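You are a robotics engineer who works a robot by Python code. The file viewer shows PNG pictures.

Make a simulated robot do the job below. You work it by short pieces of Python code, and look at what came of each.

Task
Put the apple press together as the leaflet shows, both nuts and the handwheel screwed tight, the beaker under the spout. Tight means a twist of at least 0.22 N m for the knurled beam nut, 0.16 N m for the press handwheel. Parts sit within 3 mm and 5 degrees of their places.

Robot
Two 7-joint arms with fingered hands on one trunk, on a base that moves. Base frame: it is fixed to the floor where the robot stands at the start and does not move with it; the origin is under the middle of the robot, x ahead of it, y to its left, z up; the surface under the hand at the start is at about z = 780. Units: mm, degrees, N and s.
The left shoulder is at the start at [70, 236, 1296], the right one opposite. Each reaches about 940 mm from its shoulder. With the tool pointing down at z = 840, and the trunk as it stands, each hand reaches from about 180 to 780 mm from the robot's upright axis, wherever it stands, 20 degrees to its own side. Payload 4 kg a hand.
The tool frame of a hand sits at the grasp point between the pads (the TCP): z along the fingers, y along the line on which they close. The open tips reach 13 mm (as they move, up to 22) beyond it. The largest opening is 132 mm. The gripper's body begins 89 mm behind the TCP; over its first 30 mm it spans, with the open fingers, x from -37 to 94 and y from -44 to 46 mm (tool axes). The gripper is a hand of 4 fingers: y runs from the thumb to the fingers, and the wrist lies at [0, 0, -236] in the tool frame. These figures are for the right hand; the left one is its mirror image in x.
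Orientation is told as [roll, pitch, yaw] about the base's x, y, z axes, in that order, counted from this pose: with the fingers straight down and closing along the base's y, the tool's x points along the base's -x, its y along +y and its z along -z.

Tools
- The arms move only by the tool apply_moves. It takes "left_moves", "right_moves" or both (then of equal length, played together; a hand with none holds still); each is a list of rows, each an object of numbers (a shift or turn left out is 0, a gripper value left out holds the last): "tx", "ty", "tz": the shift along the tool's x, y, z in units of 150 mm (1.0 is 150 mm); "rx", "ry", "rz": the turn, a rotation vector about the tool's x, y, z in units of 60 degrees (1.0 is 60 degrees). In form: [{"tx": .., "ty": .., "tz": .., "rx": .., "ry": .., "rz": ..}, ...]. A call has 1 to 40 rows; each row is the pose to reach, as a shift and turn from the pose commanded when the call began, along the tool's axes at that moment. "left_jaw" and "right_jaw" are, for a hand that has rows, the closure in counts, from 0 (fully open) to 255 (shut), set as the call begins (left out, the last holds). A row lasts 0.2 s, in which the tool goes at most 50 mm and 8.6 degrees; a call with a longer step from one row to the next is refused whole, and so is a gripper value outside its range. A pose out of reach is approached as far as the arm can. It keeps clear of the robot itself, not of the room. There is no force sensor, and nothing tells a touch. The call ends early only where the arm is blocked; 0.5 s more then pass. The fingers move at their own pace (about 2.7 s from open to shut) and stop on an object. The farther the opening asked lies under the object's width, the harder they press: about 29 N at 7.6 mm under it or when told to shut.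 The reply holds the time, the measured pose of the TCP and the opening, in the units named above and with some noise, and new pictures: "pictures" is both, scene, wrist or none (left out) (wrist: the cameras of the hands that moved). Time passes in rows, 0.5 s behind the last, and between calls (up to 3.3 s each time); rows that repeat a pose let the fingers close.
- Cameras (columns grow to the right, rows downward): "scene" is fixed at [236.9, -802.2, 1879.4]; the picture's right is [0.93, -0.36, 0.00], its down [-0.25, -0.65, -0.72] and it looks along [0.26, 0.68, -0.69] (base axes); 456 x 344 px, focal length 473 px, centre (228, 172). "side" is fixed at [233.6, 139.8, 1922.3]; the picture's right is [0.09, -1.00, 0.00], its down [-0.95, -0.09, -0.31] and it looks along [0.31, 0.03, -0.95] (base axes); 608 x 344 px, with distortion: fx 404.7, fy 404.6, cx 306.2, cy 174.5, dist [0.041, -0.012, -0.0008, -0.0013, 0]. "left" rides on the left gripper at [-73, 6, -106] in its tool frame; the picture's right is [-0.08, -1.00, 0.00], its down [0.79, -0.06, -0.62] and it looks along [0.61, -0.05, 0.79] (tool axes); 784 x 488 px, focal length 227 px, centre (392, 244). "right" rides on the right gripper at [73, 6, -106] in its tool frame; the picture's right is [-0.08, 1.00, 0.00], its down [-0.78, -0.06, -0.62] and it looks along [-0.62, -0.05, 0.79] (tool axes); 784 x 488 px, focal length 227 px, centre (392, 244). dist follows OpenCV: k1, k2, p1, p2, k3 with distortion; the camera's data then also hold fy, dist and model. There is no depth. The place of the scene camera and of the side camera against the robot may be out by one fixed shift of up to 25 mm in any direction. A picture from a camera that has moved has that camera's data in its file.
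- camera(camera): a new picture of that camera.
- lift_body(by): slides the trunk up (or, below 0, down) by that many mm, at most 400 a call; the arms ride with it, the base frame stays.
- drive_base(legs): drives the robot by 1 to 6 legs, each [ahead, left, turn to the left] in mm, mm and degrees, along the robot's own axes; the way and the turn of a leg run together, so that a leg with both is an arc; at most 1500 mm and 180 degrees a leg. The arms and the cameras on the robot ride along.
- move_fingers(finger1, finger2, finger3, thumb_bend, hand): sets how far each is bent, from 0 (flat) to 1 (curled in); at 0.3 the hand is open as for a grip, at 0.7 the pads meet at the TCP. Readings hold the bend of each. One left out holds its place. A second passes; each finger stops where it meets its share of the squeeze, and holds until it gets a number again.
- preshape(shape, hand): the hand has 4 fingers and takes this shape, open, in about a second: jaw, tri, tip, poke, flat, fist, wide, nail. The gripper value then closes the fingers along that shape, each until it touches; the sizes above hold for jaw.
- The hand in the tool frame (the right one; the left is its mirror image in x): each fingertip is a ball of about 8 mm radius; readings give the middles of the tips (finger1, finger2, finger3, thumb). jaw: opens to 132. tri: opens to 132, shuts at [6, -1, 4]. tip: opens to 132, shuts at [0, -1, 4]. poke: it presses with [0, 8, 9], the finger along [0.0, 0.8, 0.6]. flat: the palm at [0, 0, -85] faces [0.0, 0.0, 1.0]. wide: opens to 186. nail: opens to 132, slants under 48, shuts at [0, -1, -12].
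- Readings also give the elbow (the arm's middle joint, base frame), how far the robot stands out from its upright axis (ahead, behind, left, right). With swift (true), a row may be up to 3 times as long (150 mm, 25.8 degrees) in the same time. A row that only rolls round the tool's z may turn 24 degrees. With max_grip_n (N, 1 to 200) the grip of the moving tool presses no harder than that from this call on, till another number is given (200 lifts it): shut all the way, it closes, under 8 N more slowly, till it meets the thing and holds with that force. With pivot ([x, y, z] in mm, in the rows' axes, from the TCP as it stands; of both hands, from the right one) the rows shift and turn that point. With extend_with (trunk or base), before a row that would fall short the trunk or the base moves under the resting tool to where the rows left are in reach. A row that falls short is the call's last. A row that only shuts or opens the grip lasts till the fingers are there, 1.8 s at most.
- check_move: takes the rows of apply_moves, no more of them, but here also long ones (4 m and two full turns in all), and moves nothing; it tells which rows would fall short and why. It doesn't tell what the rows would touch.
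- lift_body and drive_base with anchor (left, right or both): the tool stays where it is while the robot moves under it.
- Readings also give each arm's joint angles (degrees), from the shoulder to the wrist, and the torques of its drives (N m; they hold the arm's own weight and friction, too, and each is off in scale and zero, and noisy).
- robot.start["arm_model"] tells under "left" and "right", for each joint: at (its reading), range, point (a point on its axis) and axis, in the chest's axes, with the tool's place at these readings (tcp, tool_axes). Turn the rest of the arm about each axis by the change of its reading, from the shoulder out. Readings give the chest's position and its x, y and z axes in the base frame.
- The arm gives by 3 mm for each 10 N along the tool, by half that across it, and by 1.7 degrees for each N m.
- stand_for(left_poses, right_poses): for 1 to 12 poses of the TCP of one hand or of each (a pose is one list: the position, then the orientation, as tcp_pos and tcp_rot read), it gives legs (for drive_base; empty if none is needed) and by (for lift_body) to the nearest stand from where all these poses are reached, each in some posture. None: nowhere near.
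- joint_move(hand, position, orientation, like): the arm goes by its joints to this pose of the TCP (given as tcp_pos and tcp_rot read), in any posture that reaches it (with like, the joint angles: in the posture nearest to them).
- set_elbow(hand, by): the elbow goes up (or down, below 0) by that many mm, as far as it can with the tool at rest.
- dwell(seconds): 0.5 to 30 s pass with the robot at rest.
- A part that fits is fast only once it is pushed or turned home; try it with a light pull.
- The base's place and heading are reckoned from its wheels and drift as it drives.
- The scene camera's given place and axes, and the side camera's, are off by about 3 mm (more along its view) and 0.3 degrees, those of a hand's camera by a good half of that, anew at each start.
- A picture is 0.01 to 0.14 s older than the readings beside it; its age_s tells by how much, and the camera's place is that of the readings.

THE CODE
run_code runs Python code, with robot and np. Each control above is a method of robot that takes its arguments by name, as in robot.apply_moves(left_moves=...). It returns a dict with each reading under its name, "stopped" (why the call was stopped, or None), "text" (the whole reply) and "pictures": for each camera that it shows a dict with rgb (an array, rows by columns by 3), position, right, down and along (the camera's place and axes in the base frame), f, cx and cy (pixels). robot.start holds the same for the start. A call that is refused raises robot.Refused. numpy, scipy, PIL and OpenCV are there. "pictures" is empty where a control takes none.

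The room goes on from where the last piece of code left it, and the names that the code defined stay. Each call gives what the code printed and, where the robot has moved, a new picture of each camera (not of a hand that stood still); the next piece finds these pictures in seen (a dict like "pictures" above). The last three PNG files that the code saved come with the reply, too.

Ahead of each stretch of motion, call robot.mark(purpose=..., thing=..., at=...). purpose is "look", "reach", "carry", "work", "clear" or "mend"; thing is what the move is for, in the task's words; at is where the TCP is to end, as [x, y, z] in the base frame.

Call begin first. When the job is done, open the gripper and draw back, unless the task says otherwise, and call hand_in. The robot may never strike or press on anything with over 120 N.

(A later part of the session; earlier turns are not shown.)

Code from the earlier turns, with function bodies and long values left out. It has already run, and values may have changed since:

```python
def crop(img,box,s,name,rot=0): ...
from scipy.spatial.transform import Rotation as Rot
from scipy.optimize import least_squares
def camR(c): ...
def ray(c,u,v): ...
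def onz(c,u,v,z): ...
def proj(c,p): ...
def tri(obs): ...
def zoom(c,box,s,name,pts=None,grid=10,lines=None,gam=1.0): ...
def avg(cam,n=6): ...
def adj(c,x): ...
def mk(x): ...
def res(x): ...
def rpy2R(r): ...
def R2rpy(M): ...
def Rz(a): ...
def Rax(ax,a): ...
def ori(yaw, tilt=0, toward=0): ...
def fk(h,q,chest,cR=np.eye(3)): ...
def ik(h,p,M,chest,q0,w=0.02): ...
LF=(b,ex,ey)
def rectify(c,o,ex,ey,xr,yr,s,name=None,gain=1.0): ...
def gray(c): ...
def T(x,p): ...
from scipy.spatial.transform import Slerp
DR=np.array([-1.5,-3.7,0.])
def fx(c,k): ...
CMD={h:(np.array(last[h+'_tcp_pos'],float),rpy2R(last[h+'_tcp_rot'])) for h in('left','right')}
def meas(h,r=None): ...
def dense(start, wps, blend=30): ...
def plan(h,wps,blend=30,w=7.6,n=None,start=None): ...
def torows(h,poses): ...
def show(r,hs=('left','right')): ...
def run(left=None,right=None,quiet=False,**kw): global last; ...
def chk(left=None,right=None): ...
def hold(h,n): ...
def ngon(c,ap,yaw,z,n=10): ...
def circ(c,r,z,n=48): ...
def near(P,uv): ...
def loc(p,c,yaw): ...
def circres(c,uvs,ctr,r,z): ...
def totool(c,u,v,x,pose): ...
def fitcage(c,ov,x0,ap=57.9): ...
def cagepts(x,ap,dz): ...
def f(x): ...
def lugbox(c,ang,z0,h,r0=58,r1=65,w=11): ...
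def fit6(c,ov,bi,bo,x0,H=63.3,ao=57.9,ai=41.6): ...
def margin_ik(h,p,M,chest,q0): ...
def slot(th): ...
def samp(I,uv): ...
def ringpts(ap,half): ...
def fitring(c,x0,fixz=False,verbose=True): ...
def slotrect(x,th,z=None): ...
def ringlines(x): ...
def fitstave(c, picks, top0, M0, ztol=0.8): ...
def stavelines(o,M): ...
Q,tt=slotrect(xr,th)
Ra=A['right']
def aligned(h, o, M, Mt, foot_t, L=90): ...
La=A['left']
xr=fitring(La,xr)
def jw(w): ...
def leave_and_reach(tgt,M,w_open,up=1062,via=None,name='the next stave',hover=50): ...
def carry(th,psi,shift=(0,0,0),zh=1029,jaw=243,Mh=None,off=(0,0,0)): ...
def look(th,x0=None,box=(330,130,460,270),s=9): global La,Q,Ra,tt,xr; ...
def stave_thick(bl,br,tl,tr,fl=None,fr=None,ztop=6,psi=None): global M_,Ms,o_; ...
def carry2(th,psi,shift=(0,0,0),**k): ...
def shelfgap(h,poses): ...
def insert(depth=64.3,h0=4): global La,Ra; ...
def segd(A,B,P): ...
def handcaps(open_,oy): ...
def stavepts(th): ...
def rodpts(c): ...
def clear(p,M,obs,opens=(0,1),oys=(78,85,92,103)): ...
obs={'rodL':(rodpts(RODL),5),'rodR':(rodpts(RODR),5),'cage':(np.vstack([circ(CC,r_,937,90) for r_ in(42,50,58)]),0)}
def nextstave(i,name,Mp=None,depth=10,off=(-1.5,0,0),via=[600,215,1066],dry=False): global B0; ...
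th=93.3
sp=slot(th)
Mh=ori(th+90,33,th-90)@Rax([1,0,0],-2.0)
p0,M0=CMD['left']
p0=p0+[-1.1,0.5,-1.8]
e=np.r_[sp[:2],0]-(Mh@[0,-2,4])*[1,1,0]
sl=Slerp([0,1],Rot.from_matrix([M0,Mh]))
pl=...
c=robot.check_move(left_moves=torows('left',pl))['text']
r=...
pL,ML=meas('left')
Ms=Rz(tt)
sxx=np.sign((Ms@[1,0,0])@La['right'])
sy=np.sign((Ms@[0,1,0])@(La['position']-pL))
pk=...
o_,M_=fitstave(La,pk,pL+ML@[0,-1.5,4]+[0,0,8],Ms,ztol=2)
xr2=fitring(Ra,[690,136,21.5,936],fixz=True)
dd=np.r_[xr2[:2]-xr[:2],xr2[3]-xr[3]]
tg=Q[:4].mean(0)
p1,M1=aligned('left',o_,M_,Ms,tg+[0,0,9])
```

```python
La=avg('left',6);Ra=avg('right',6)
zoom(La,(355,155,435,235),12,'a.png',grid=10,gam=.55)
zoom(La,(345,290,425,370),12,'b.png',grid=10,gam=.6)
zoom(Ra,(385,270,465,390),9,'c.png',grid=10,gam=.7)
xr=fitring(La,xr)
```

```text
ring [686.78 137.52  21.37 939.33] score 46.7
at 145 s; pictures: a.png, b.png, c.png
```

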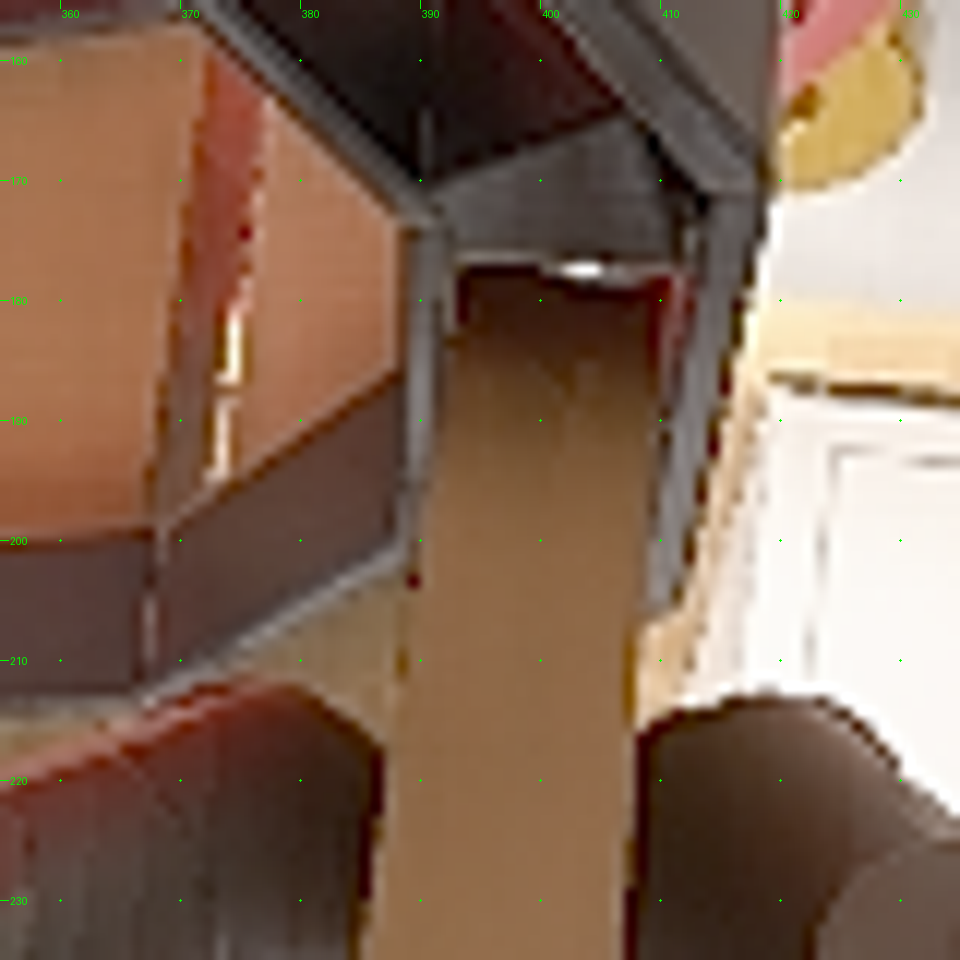

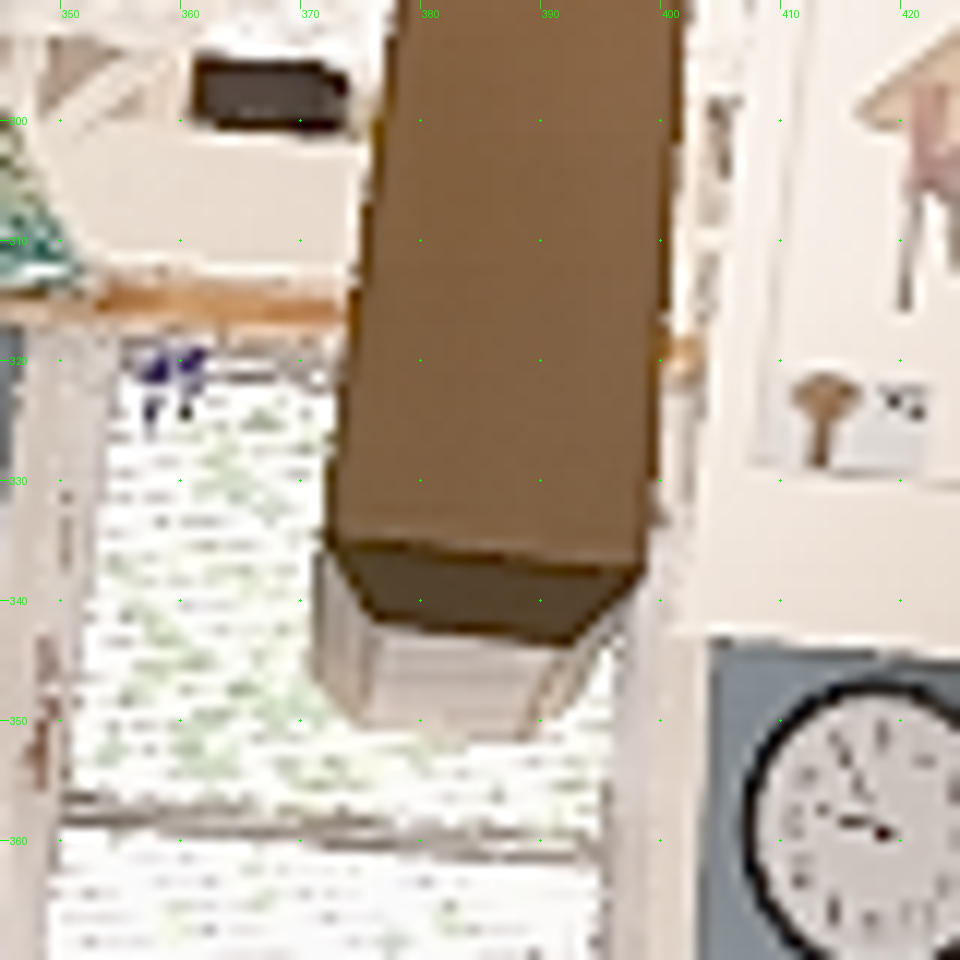

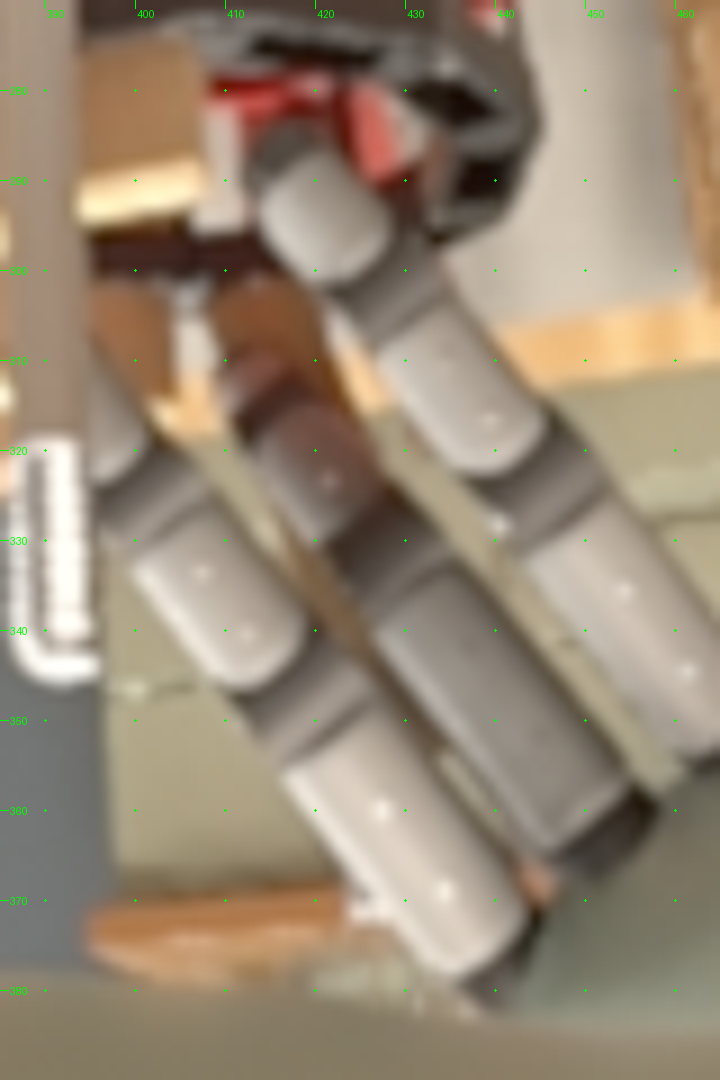

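```python
Q,tt=slotrect(xr,th);Ms=Rz(tt);pL,ML=meas('left')
pk=[((-5*sxx,11*sy,-2),(372,334.5)),((5*sxx,11*sy,-2),(399,337.3)),((-3*sxx,9*sy,0),(376.5,342)),((3*sxx,9*sy,0),(392.7,344)),((-3*sxx,-9*sy,0),(375.3,350.7)),((3*sxx,-9*sy,0),(388.5,352)),((-5*sxx,11*sy,-88),(392.8,177.3)),((5*sxx,11*sy,-88),(410.8,179))]
def f(x):
    M=Rot.from_rotvec(np.radians(x[3:])).as_matrix()@Ms
    return np.r_[np.concatenate([(proj(La,M@np.array(p,float)+x[:3])[0]-uv)/.4 for p,uv in pk])]
s_=least_squares(f,np.r_[665,186,1025,0,-12,0]);o_=s_.x[:3];M_=Rot.from_rotvec(np.radians(s_.x[3:])).as_matrix()@Ms
print(s_.x,s_.fun*.4)
ctr=Q[:4].mean(0)
for nm,p in dict(near=(0,11*sy,-88),nearb=(0,9*sy,-90),farb=(0,-9*sy,-90),far=(0,-11*sy,-88)).items(): print(nm,Rz(-tt)@(o_+M_@np.array(p,float)-ctr))
tips=pL+ML@[0,-1.5,4];print('tips',Rz(-tt)@(tips-ctr),M_.T@(tips-o_),sy)
dd=np.r_[xr2[:2]-xr[:2],xr2[3]-xr[3]]
edges=[np.array([[a,b,-2],[a,b,-88]])@M_.T+o_ for a in(-5,5) for b in(-11,11)]
zoom(Ra,(385,270,465,390),9,'c.png',grid=10,gam=.7,lines=[e_+dd for e_ in edges]+[slotrect(xr2,th)[0]])
zoom(La,(355,155,435,235),12,'a.png',grid=10,gam=.55,lines=stavelines(o_,M_)+[Q])
```

```text
[ 664.22  182.94 1025.12    2.36  -14.55   -1.53] [-0.31 -0.14  0.31  0.31 -0.18  0.04  0.09 -0.03 -0.29 -0.3   0.45  0.02  0.3  -0.26 -0.38  0.34]
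near [-0.32  8.18 -2.1 ]
nearb [-0.34  5.74 -3.52]
farb [ -0.87 -11.67   1.03]
far [ -0.98 -13.09   3.46]
tips [-1.58 -1.14 23.03] [ -0.3   -4.41 -66.03] 1.0
at 145 s; pictures: c.png, a.png
```

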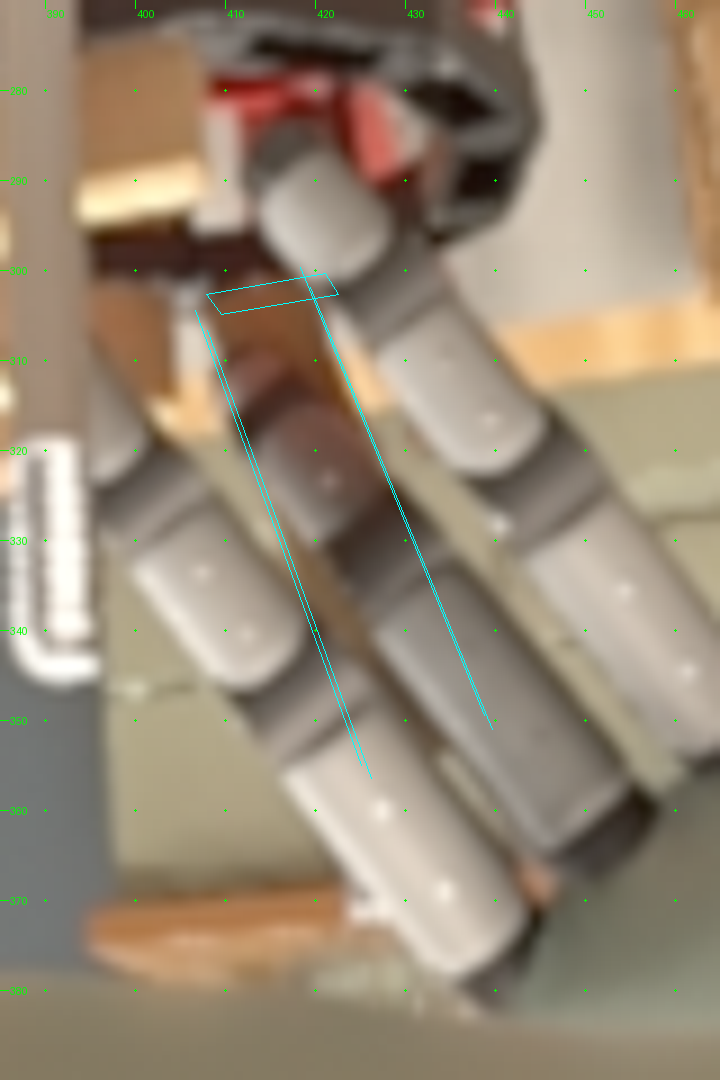

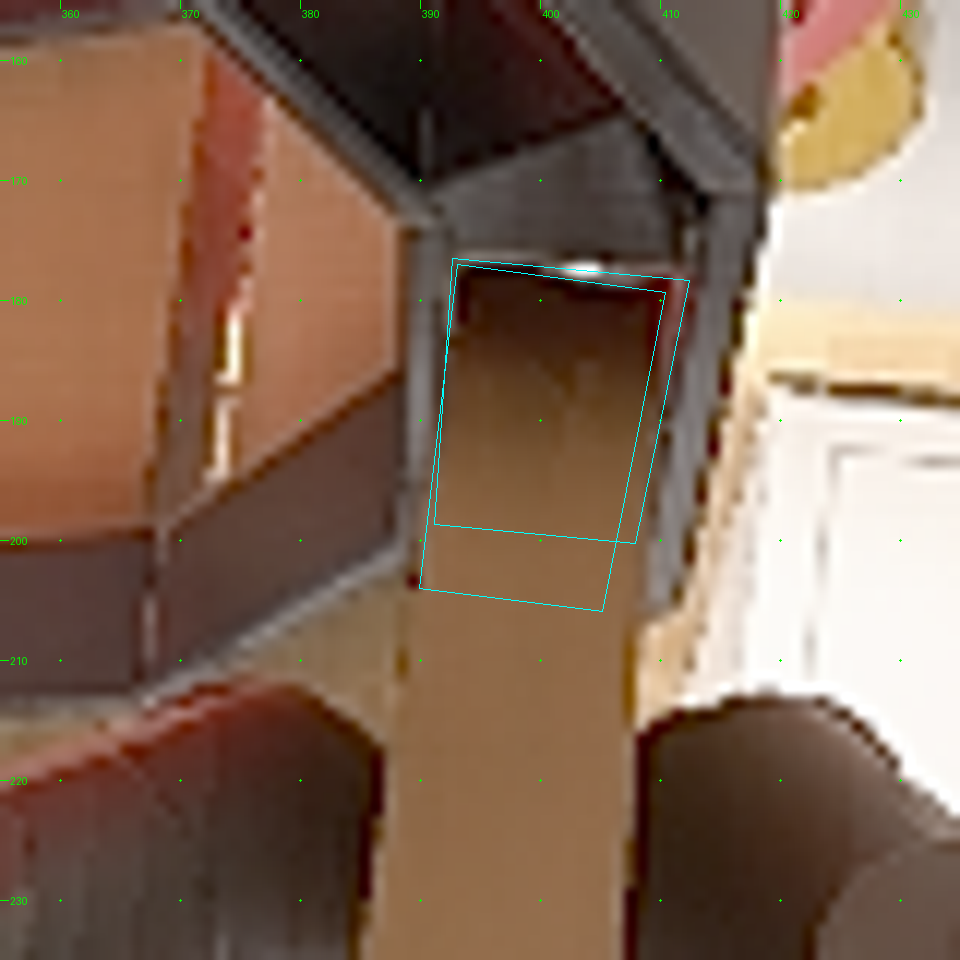

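```python
robot.mark(purpose="mend",thing="the sixth stave (foot caught on the slot's edge)",at=[688,185,959])
p0,M0=CMD['left'];F=Rz(tt)
w=lambda r_,t_,z_:p0+F@np.array([r_,t_,z_],float)
pl=[(w(0,0,3),M0),(w(.4,2.2,3.8),M0),(w(.4,2.4,1),M0),(w(.4,2.2,-1.2),M0),(w(.4,1.8,-2.6),M0)]
r=run(pl);print(r['left_fingertips'])
La=avg('left',4);xr=fitring(La,xr);Q,tt=slotrect(xr,th)
zoom(La,(355,155,435,235),10,'a.png',grid=10,gam=.55,lines=[Q])
zoom(La,(345,290,425,370),10,'b.png',grid=10,gam=.6)
```

```text
t 146.5 stopped None
left [682.8 184.2 962.8] [2.9, 32.5, -176.7] err [-0.94 -0.31  1.56] [-0.24  0.06  0.03] w 6.8 [0.21, 0.69, 0.21, 0.68]
   q [104.0, 18.2, -118.7, 107.9, -60.5, -27.2, 89.5] tq [23.34, -1.12, 6.66, -1.97, 0.5, -0.44, 0.15]
[[-23.3, 83.2, 0.7], [0.6, 9.8, 5.3], [22.4, 84.4, 0.8], [-0.7, -12.8, 3.4]]
ring [689.35 137.56  21.59 938.6 ] score 41.8
at 147 s; pictures: scene, side, a.png, b.png
```

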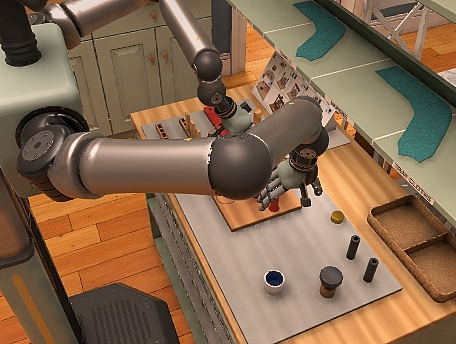

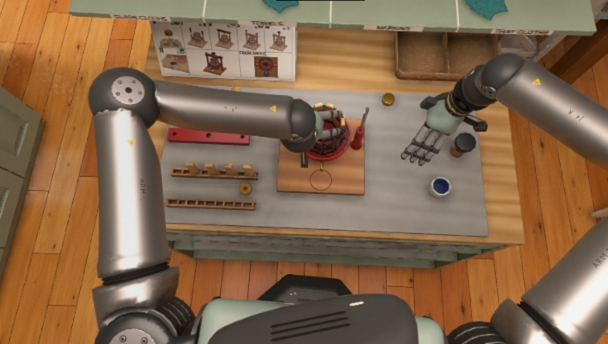

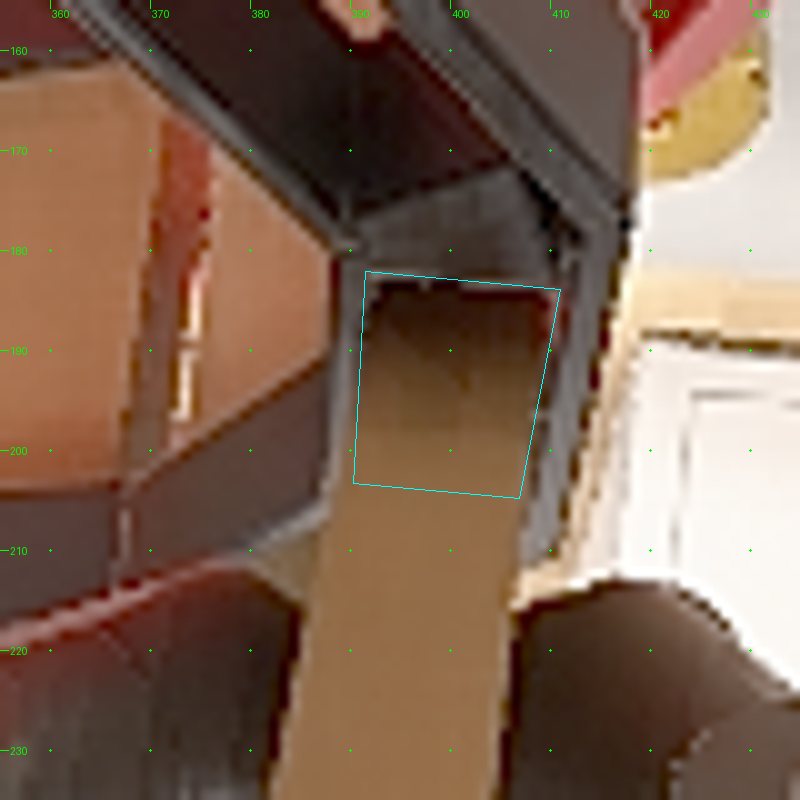

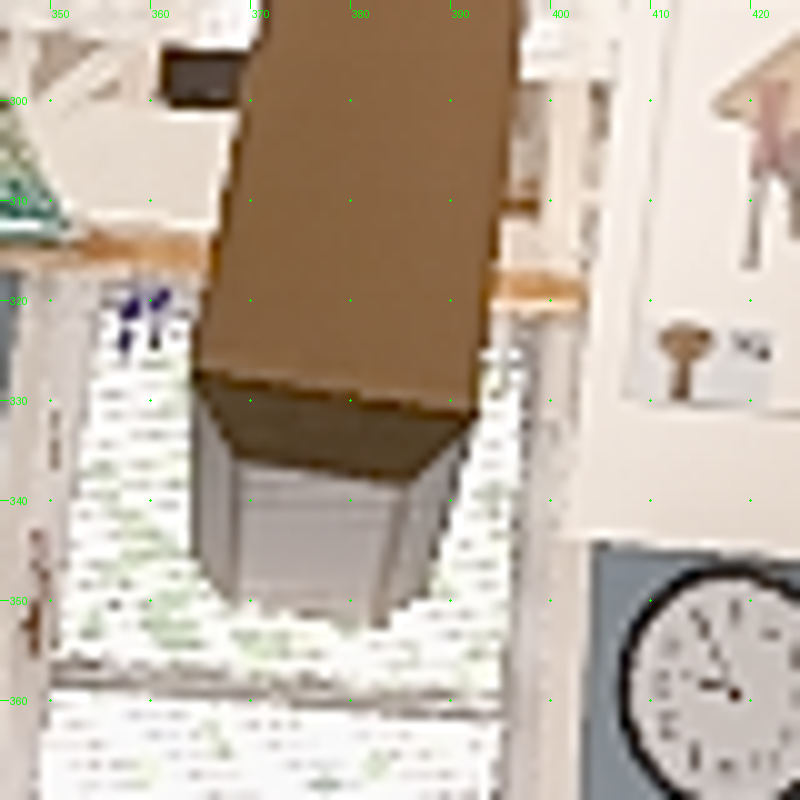

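```python
def refit(pk,x0):
    global o_,M_,Ms
    Ms=Rz(tt);pL,ML=meas('left')
    def f(x):
        M=Rot.from_rotvec(np.radians(x[3:])).as_matrix()@Ms
        return np.concatenate([(proj(La,M@np.array(p,float)+x[:3])[0]-uv)/.4 for p,uv in pk])
    s_=least_squares(f,x0);o_=s_.x[:3];M_=Rot.from_rotvec(np.radians(s_.x[3:])).as_matrix()@Ms
    print(s_.x,s_.fun*.4);ctr=Q[:4].mean(0)
    for nm,p in dict(near=(0,11*sy,-88),nearb=(0,9*sy,-90),farb=(0,-9*sy,-90),far=(0,-11*sy,-88)).items(): print(nm,Rz(-tt)@(o_+M_@np.array(p,float)-ctr))
    tips=pL+ML@[0,-1.5,4];print('tips',Rz(-tt)@(tips-ctr),M_.T@(tips-o_))
    return s_.x
def toppk(a,b,c,d,e,f_): return [((-5*sxx,11*sy,-2),a),((5*sxx,11*sy,-2),b),((-3*sxx,9*sy,0),c),((3*sxx,9*sy,0),d),((-3*sxx,-9*sy,0),e),((3*sxx,-9*sy,0),f_)]
xs=refit(toppk((364,326.5),(393,331),(368.5,335.7),(385.5,338.3),(368.3,350.3),(382.5,352.5))+[((-5*sxx,11*sy,-88),(391.7,183)),((5*sxx,11*sy,-88),(409.7,184.7))],np.r_[660,183,1022,2,-20,0])
Ra=avg('right',4);dd=np.r_[xr2[:2]-xr[:2],xr2[3]-xr[3]]
edges=[np.array([[a,b,-2],[a,b,-88]])@M_.T+o_ for a in(-5,5) for b in(-11,11)]
zoom(Ra,(385,270,465,390),9,'c.png',grid=10,gam=.7,lines=[e_+dd for e_ in edges]+[slotrect(xr2,th)[0]])
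zoom(La,(150,60,520,380),3.5,'a.png',grid=20,gam=.6)
```

```text
[ 659.33  180.1  1021.3     4.48  -20.59   -0.99] [-0.06  0.3  -0.32  0.08  0.07 -0.21  0.26 -0.24 -0.19  0.07  0.24  0.07  0.62 -0.4  -0.6   0.32]
near [-0.16  6.27 -3.32]
nearb [-0.11  3.69 -4.48]
farb [ -0.6  -13.13   1.91]
far [ -0.75 -14.29   4.49]
tips [-1.06  1.43 20.77] [  0.52  -2.1  -67.2 ]
at 147 s; pictures: c.png, a.png
```

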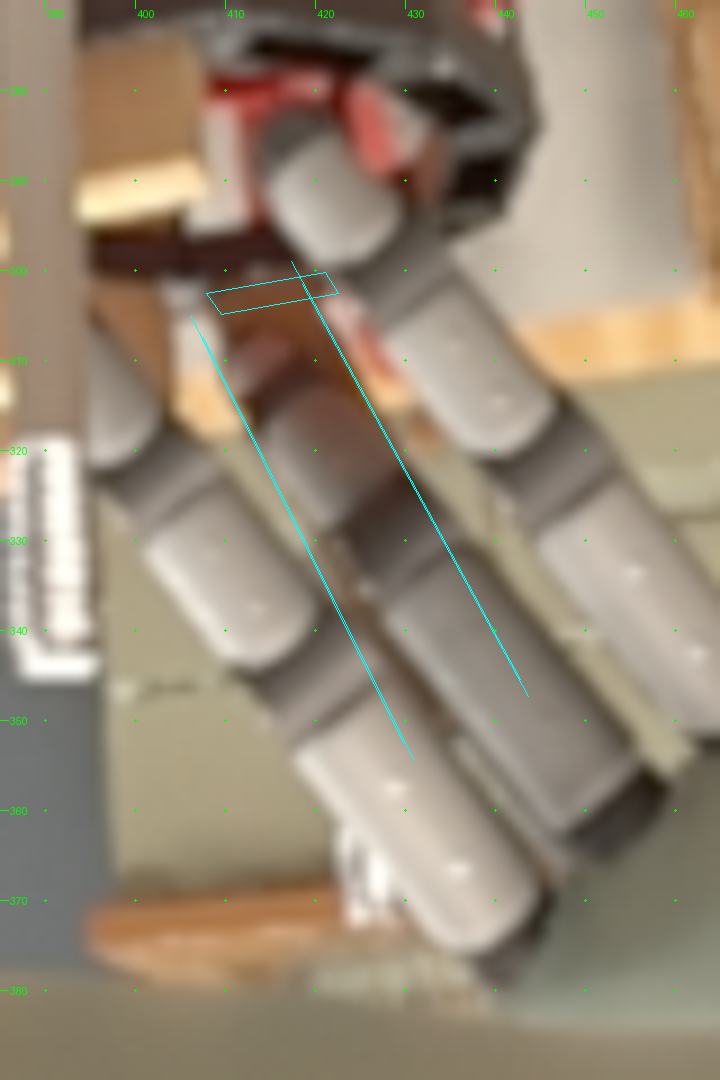

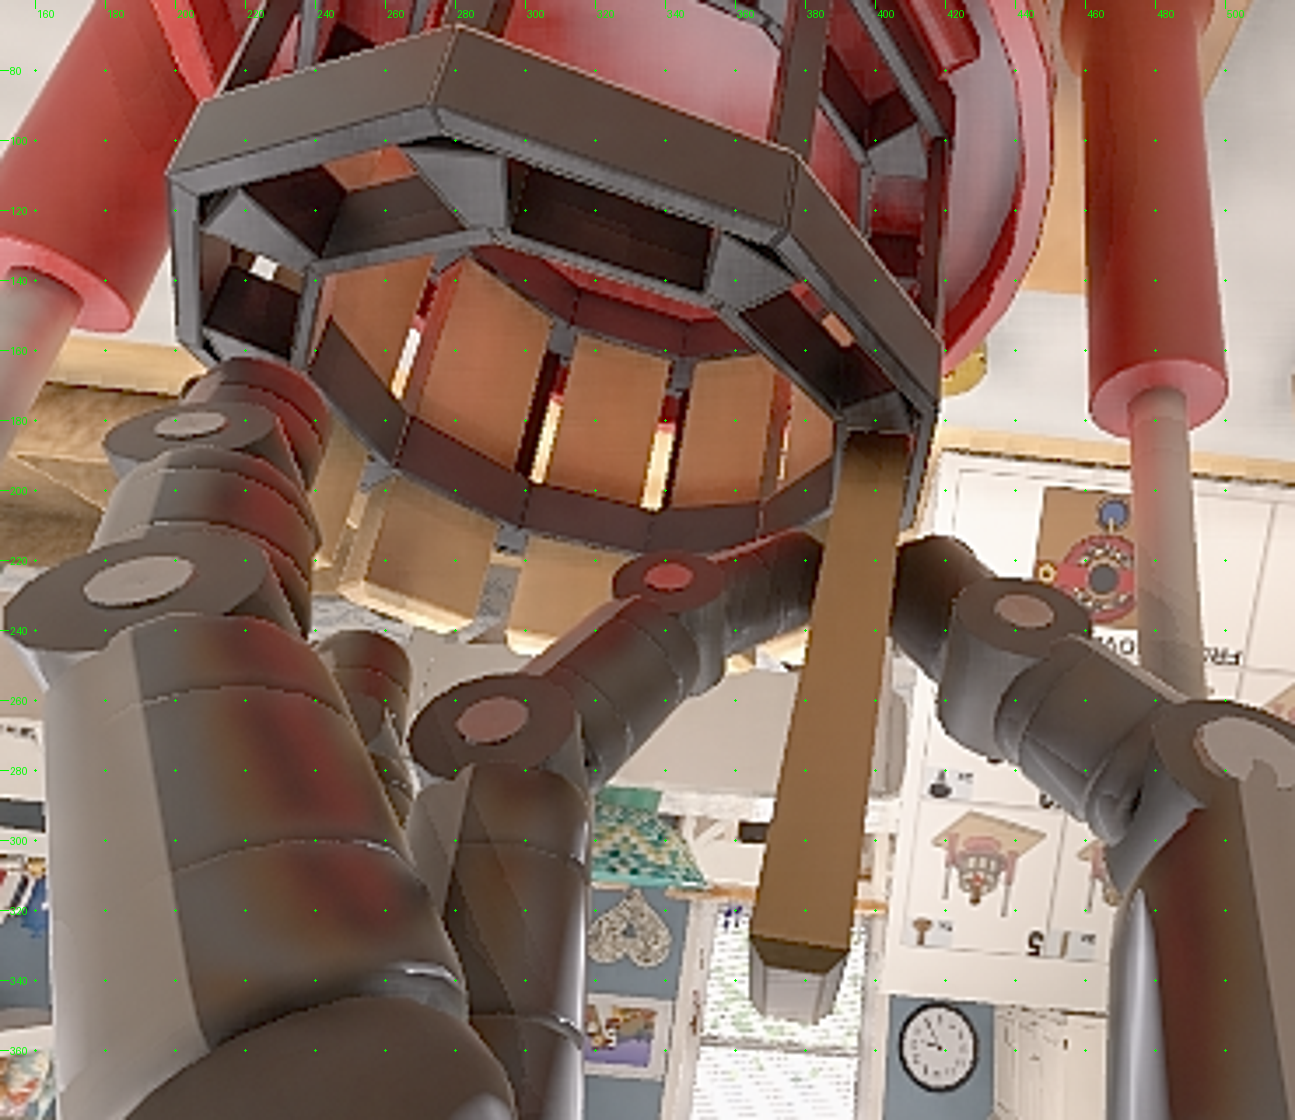

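```python
pL,ML=meas('left');Min=ML.T@M_;oin=ML.T@(o_-pL)
th=237.5;sp=slot(th)
Mst=Rz(th+180)   # same sense as Ms had relative to the hand (thumb side = local +X)
print('stave X in tool',Min[:,0])
Mh=Mst@Min.T;foot_in=oin+Min@[0,0,-90]
pe=sp+[0,0,14]-Mh@foot_in;print(pe,R2rpy(Mh))
p0,M0=CMD['left']
pl=plan('left',[(p0+[0,0,15],M0,8),(p0+[-3,-6,60],M0,25),([668,125,1030],Slerp([0,1],Rot.from_matrix([M0,Mh]))(.6).as_matrix()),(pe+[0,0,40],Mh),(pe,Mh,14)],blend=15)
obs2=dict(obs)
print([min(v[0] for v in clear(p,M,obs,(0,),(78,92,103)).values()) for p,M in pl]);print(clear(pe-[0,0,30],Mh,obs));chk(pl)
```

```text
stave X in tool [ 0.03 -0.99 -0.1 ]
[663.39  94.07 976.85] [  6.    11.63 149.4 ]
[np.float64(7.3), np.float64(7.5), np.float64(8.6), np.float64(12.8), np.float64(18.8), np.float64(12.0), np.float64(14.1), np.float64(17.2), np.float64(27.5), np.float64(35.8), np.float64(38.2), np.float64(27.1), np.float64(15.9), np.float64(10.4)]
{'rodL': (np.float64(70.8), 'palm', 0, 78), 'rodR': (np.float64(31.6), 'f232', 1, 78), 'cage': (np.float64(-2.0), 'th0', 0, 103), 's-87': (np.float64(7.8), 'th0', 0, 78), 's-51': (np.float64(29.4), 'th0', 1, 103), 's-15': (np.float64(41.9), 'th1', 1, 103), 's21': (np.float64(38.9), 'th2', 1, 103), 's57': (np.float64(34.0), 'th2', 1, 103)}
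every row is in reach
left fingertips at the last pose, as now bent (base frame): [[600.0, 34.0, 980.0], [659.0, 85.0, 973.0], [639.0, 11.0, 989.0], [670.0, 104.0, 973.0]]
at 147 s; pictures: scene, side
```

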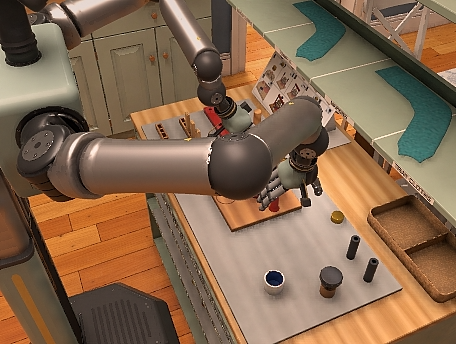

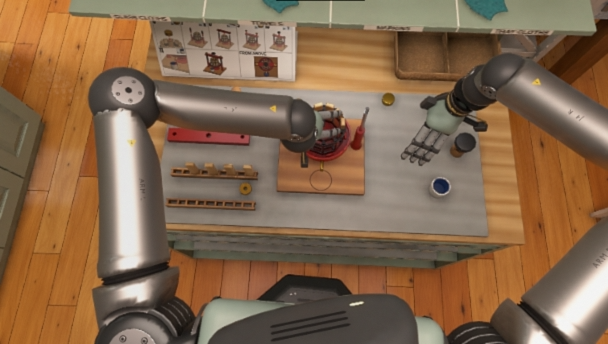

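```python
robot.mark(purpose="mend",thing="the sixth stave (take it to a free slot)",at=[663,94,950])
r=run(pl);print(r['left_fingertips'])
look(th,box=(340,150,450,330),s=7)
zoom(Ra,(385,250,465,370),9,'b.png',grid=10,gam=.7,lines=[slotrect(xr2,th)[0]])
```

```text
t 149.8 stopped None
left [663.4  92.9 977.4] [6.2, 11.6, 149.7] err [ 0.01 -1.17  0.55] [-0.15  0.12  0.26] w 6.8 [0.12, 0.68, 0.1, 0.68]
   q [104.9, 11.1, -113.9, 89.0, -56.5, 10.2, 49.3] tq [27.8, -0.12, 7.05, -3.39, 0.74, -0.15, 0.18]
[[-22.8, 92.4, -3.8], [0.9, 10.8, 5.0], [23.1, 92.8, -4.3], [-0.7, -12.8, 3.4]]
ring [689.93 138.99  21.26 938.14] score 50.3
slot [663.26  97.53 938.14] 237.25753618190356
at 150 s; pictures: scene, left, side, a.png, b.png
```

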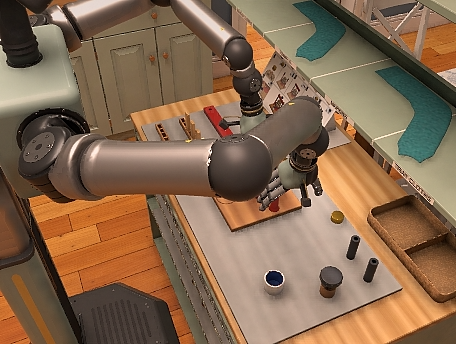

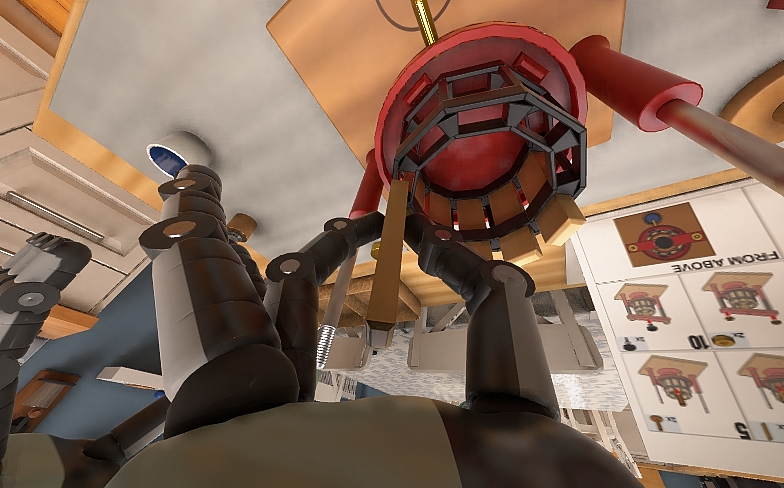

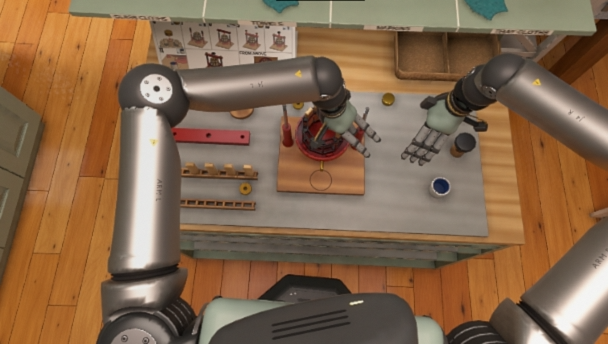

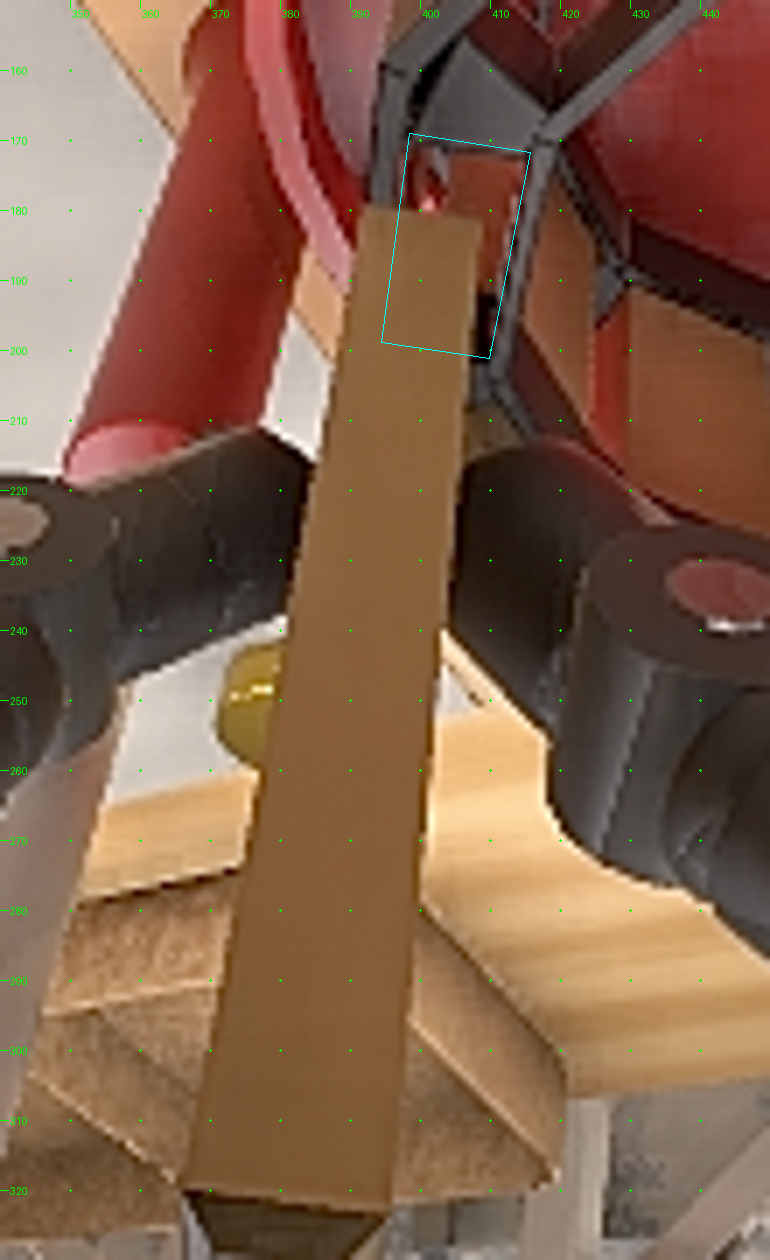

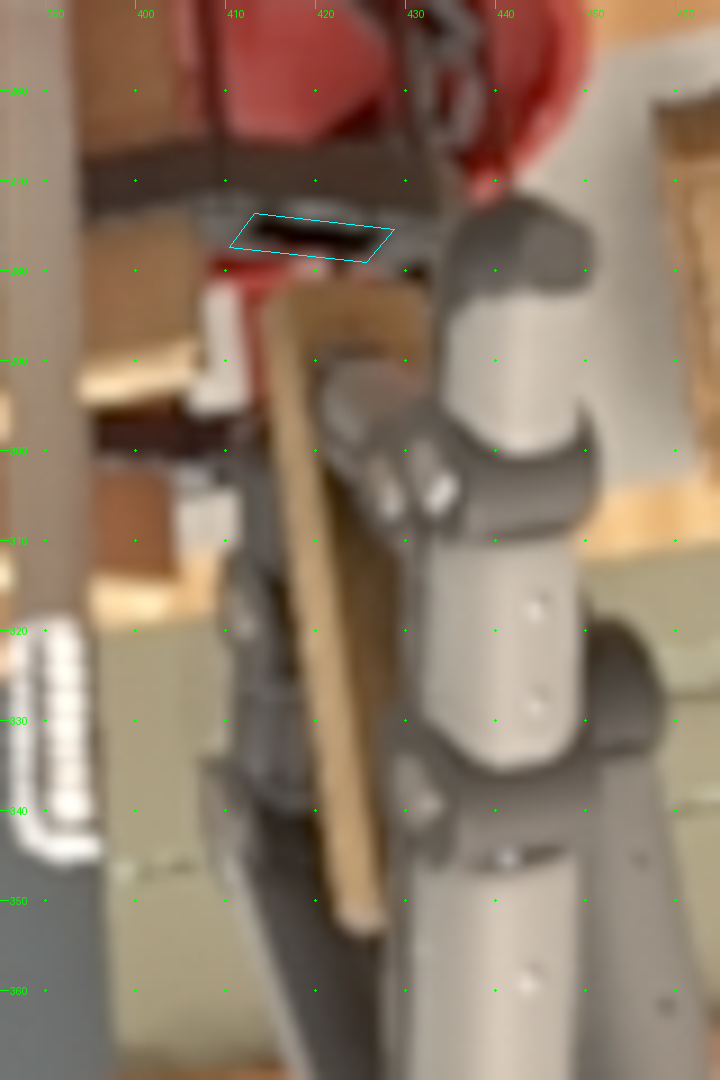

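```python
zoom(La,(350,305,410,360),14,'a.png',grid=10,gam=.6)
pL,ML=meas('left');Ms=Rz(tt)
sxx=np.sign((Ms@[1,0,0])@La['right']);sy=np.sign((Ms@[0,1,0])@(La['position']-pL))
pk=[((-5*sxx,11*sy,-88),(391.8,179.2)),((5*sxx,11*sy,-88),(408.7,181)),((-5*sxx,11*sy,-2),(366,319.7)),((5*sxx,11*sy,-2),(395.5,323.5))]
xs=refit(pk,np.r_[pL+ML@oin,0,0,0])
dd=np.r_[xr2[:2]-xr[:2],xr2[3]-xr[3]]
edges=[np.array([[a,b,-2],[a,b,-88]])@M_.T+o_ for a in(-5,5) for b in(-11,11)]
zoom(Ra,(400,265,445,365),12,'b.png',grid=10,gam=.7,lines=[e_+dd for e_ in edges]+stavelines(o_+dd,M_)+[slotrect(xr2,th)[0]])
zoom(Ra,(400,265,445,365),12,'c.png',grid=10,gam=.7)
```

```text
[ 659.42   98.55 1039.57   -1.55   -0.42    2.08] [ 0.01 -0.05  0.    0.05 -0.01  0.06  0.   -0.06]
near [  3.24 -12.91  13.23]
nearb [  3.2  -10.87  11.27]
farb [ 2.55  7.11 11.64]
far [ 2.44  9.07 13.68]
tips [ 2.72  3.41 35.2 ] [  0.5    5.77 -66.37]
at 150 s; pictures: a.png, b.png, c.png
```

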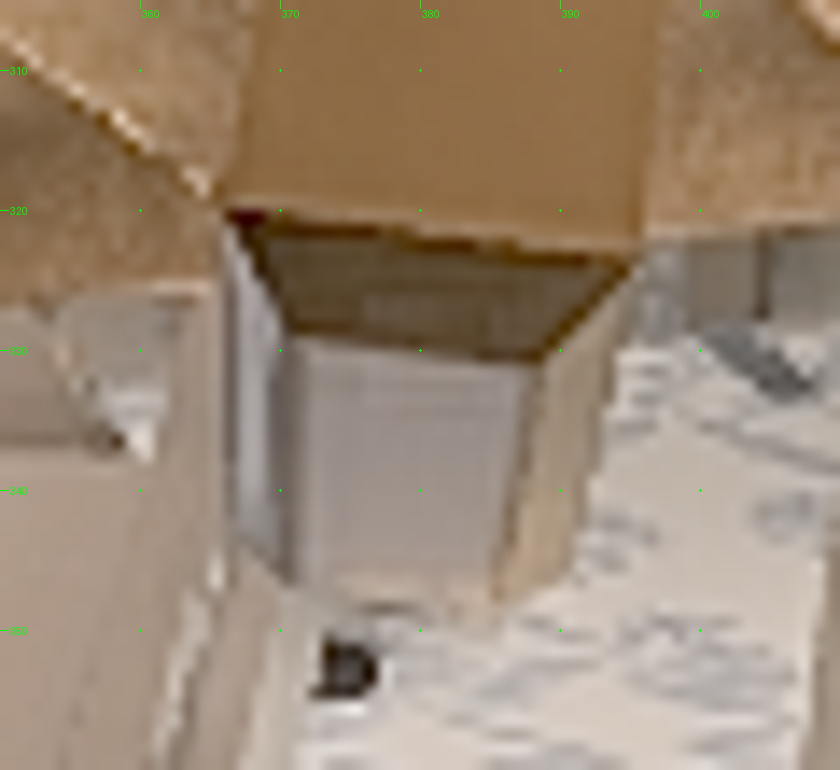

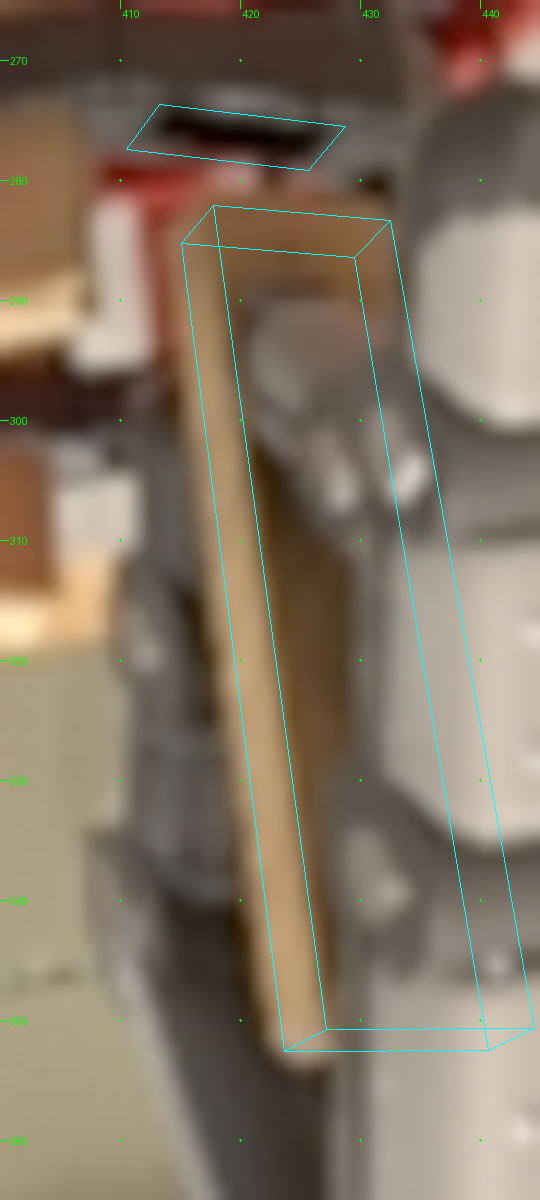

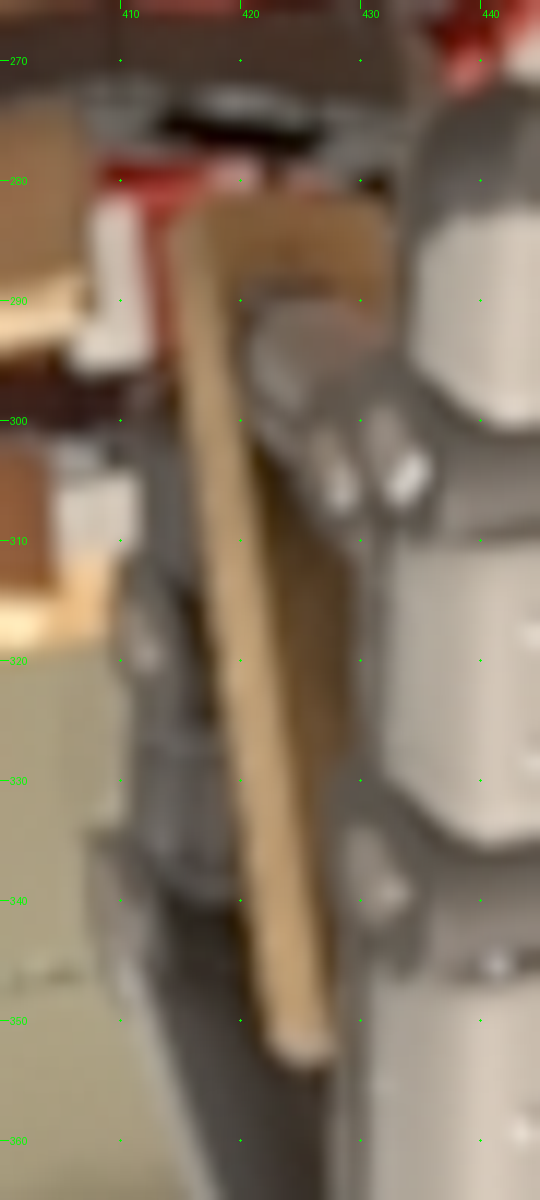

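```python
def jointfit(pkL,pkR,x0,wR=.6):
    global o_,M_,Ms
    Ms=Rz(tt);pL,ML=meas('left');dd=np.r_[xr2[:2]-xr[:2],xr2[3]-xr[3]]
    def f(x):
        M=Rot.from_rotvec(np.radians(x[3:])).as_matrix()@Ms
        return np.concatenate([(proj(La,M@np.array(p,float)+x[:3])[0]-uv)/.4 for p,uv in pkL]+[(proj(Ra,M@np.array(p,float)+x[:3]+dd)[0]-uv)/wR for p,uv in pkR])
    s_=least_squares(f,x0);o_=s_.x[:3];M_=Rot.from_rotvec(np.radians(s_.x[3:])).as_matrix()@Ms
    n=2*len(pkL);print(s_.x,s_.fun[:n]*.4,s_.fun[n:]*wR);ctr=Q[:4].mean(0)
    print('foot',Rz(-tt)@(o_+M_@[0,0,-90]-ctr));tips=pL+ML@[0,-1.5,4];print('tips',Rz(-tt)@(tips-ctr),M_.T@(tips-o_))
    return s_.x
pkL=pk+toppk((366,319.7),(395.5,323.5),(370.7,328.7),(388.5,331),(370.5,346.5),(385.5,348.5))[2:]
pkR=[((-5,-11*sy,-88),(414.5,284)),((5,-11*sy,-88),(417.2,281.2)),((-5,-11*sy,-2),(422.3,351.7)),((5,-11*sy,-2),(427.2,350.5))]
xs=jointfit(pkL,pkR,xs)
tg=Q[:4].mean(0);p1,M1=aligned('left',o_,M_,Ms,tg+[0,0,3])
r=run(plan('left',[(p1,M1,5)]))
look(th,x0=xr,box=(370,160,440,230),s=13)
zoom(Ra,(400,255,445,305),16,'b.png',grid=10,gam=.7,lines=[slotrect(xr2,th)[0]])
```

```text
[ 659.74   98.17 1039.44   -1.49   -0.3     1.32] [-0.06  0.12 -0.11  0.41  0.02  0.23 -0.15  0.24  0.18  0.08 -0.06  0.07  0.08 -0.58  0.03 -0.62] [ 0.44  1.08  0.5   0.67  1.1   0.69 -0.26  0.05]
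foot [ 3.05 -1.62 11.33]
tips [ 2.72  3.41 35.2 ] [  0.25   5.47 -66.22]
t 150.7 stopped None
left [667.7  94.7 968.3] [4.7, 10.7, 147.9] err [ 1.23 -0.26 -0.12] [ 0.08 -0.18  0.08] w 7.4 [0.16, 0.69, 0.11, 0.68]
   q [104.5, 9.4, -114.9, 86.8, -57.0, 10.8, 47.1] tq [28.65, -0.2, 7.43, -3.65, 0.71, -0.22, 0.2]
ring [688.96 138.39  21.93 938.08] score 46.0
slot [662.78  96.62 938.08] 237.9286781224087
at 151 s; pictures: scene, left, side, a.png, b.png
```

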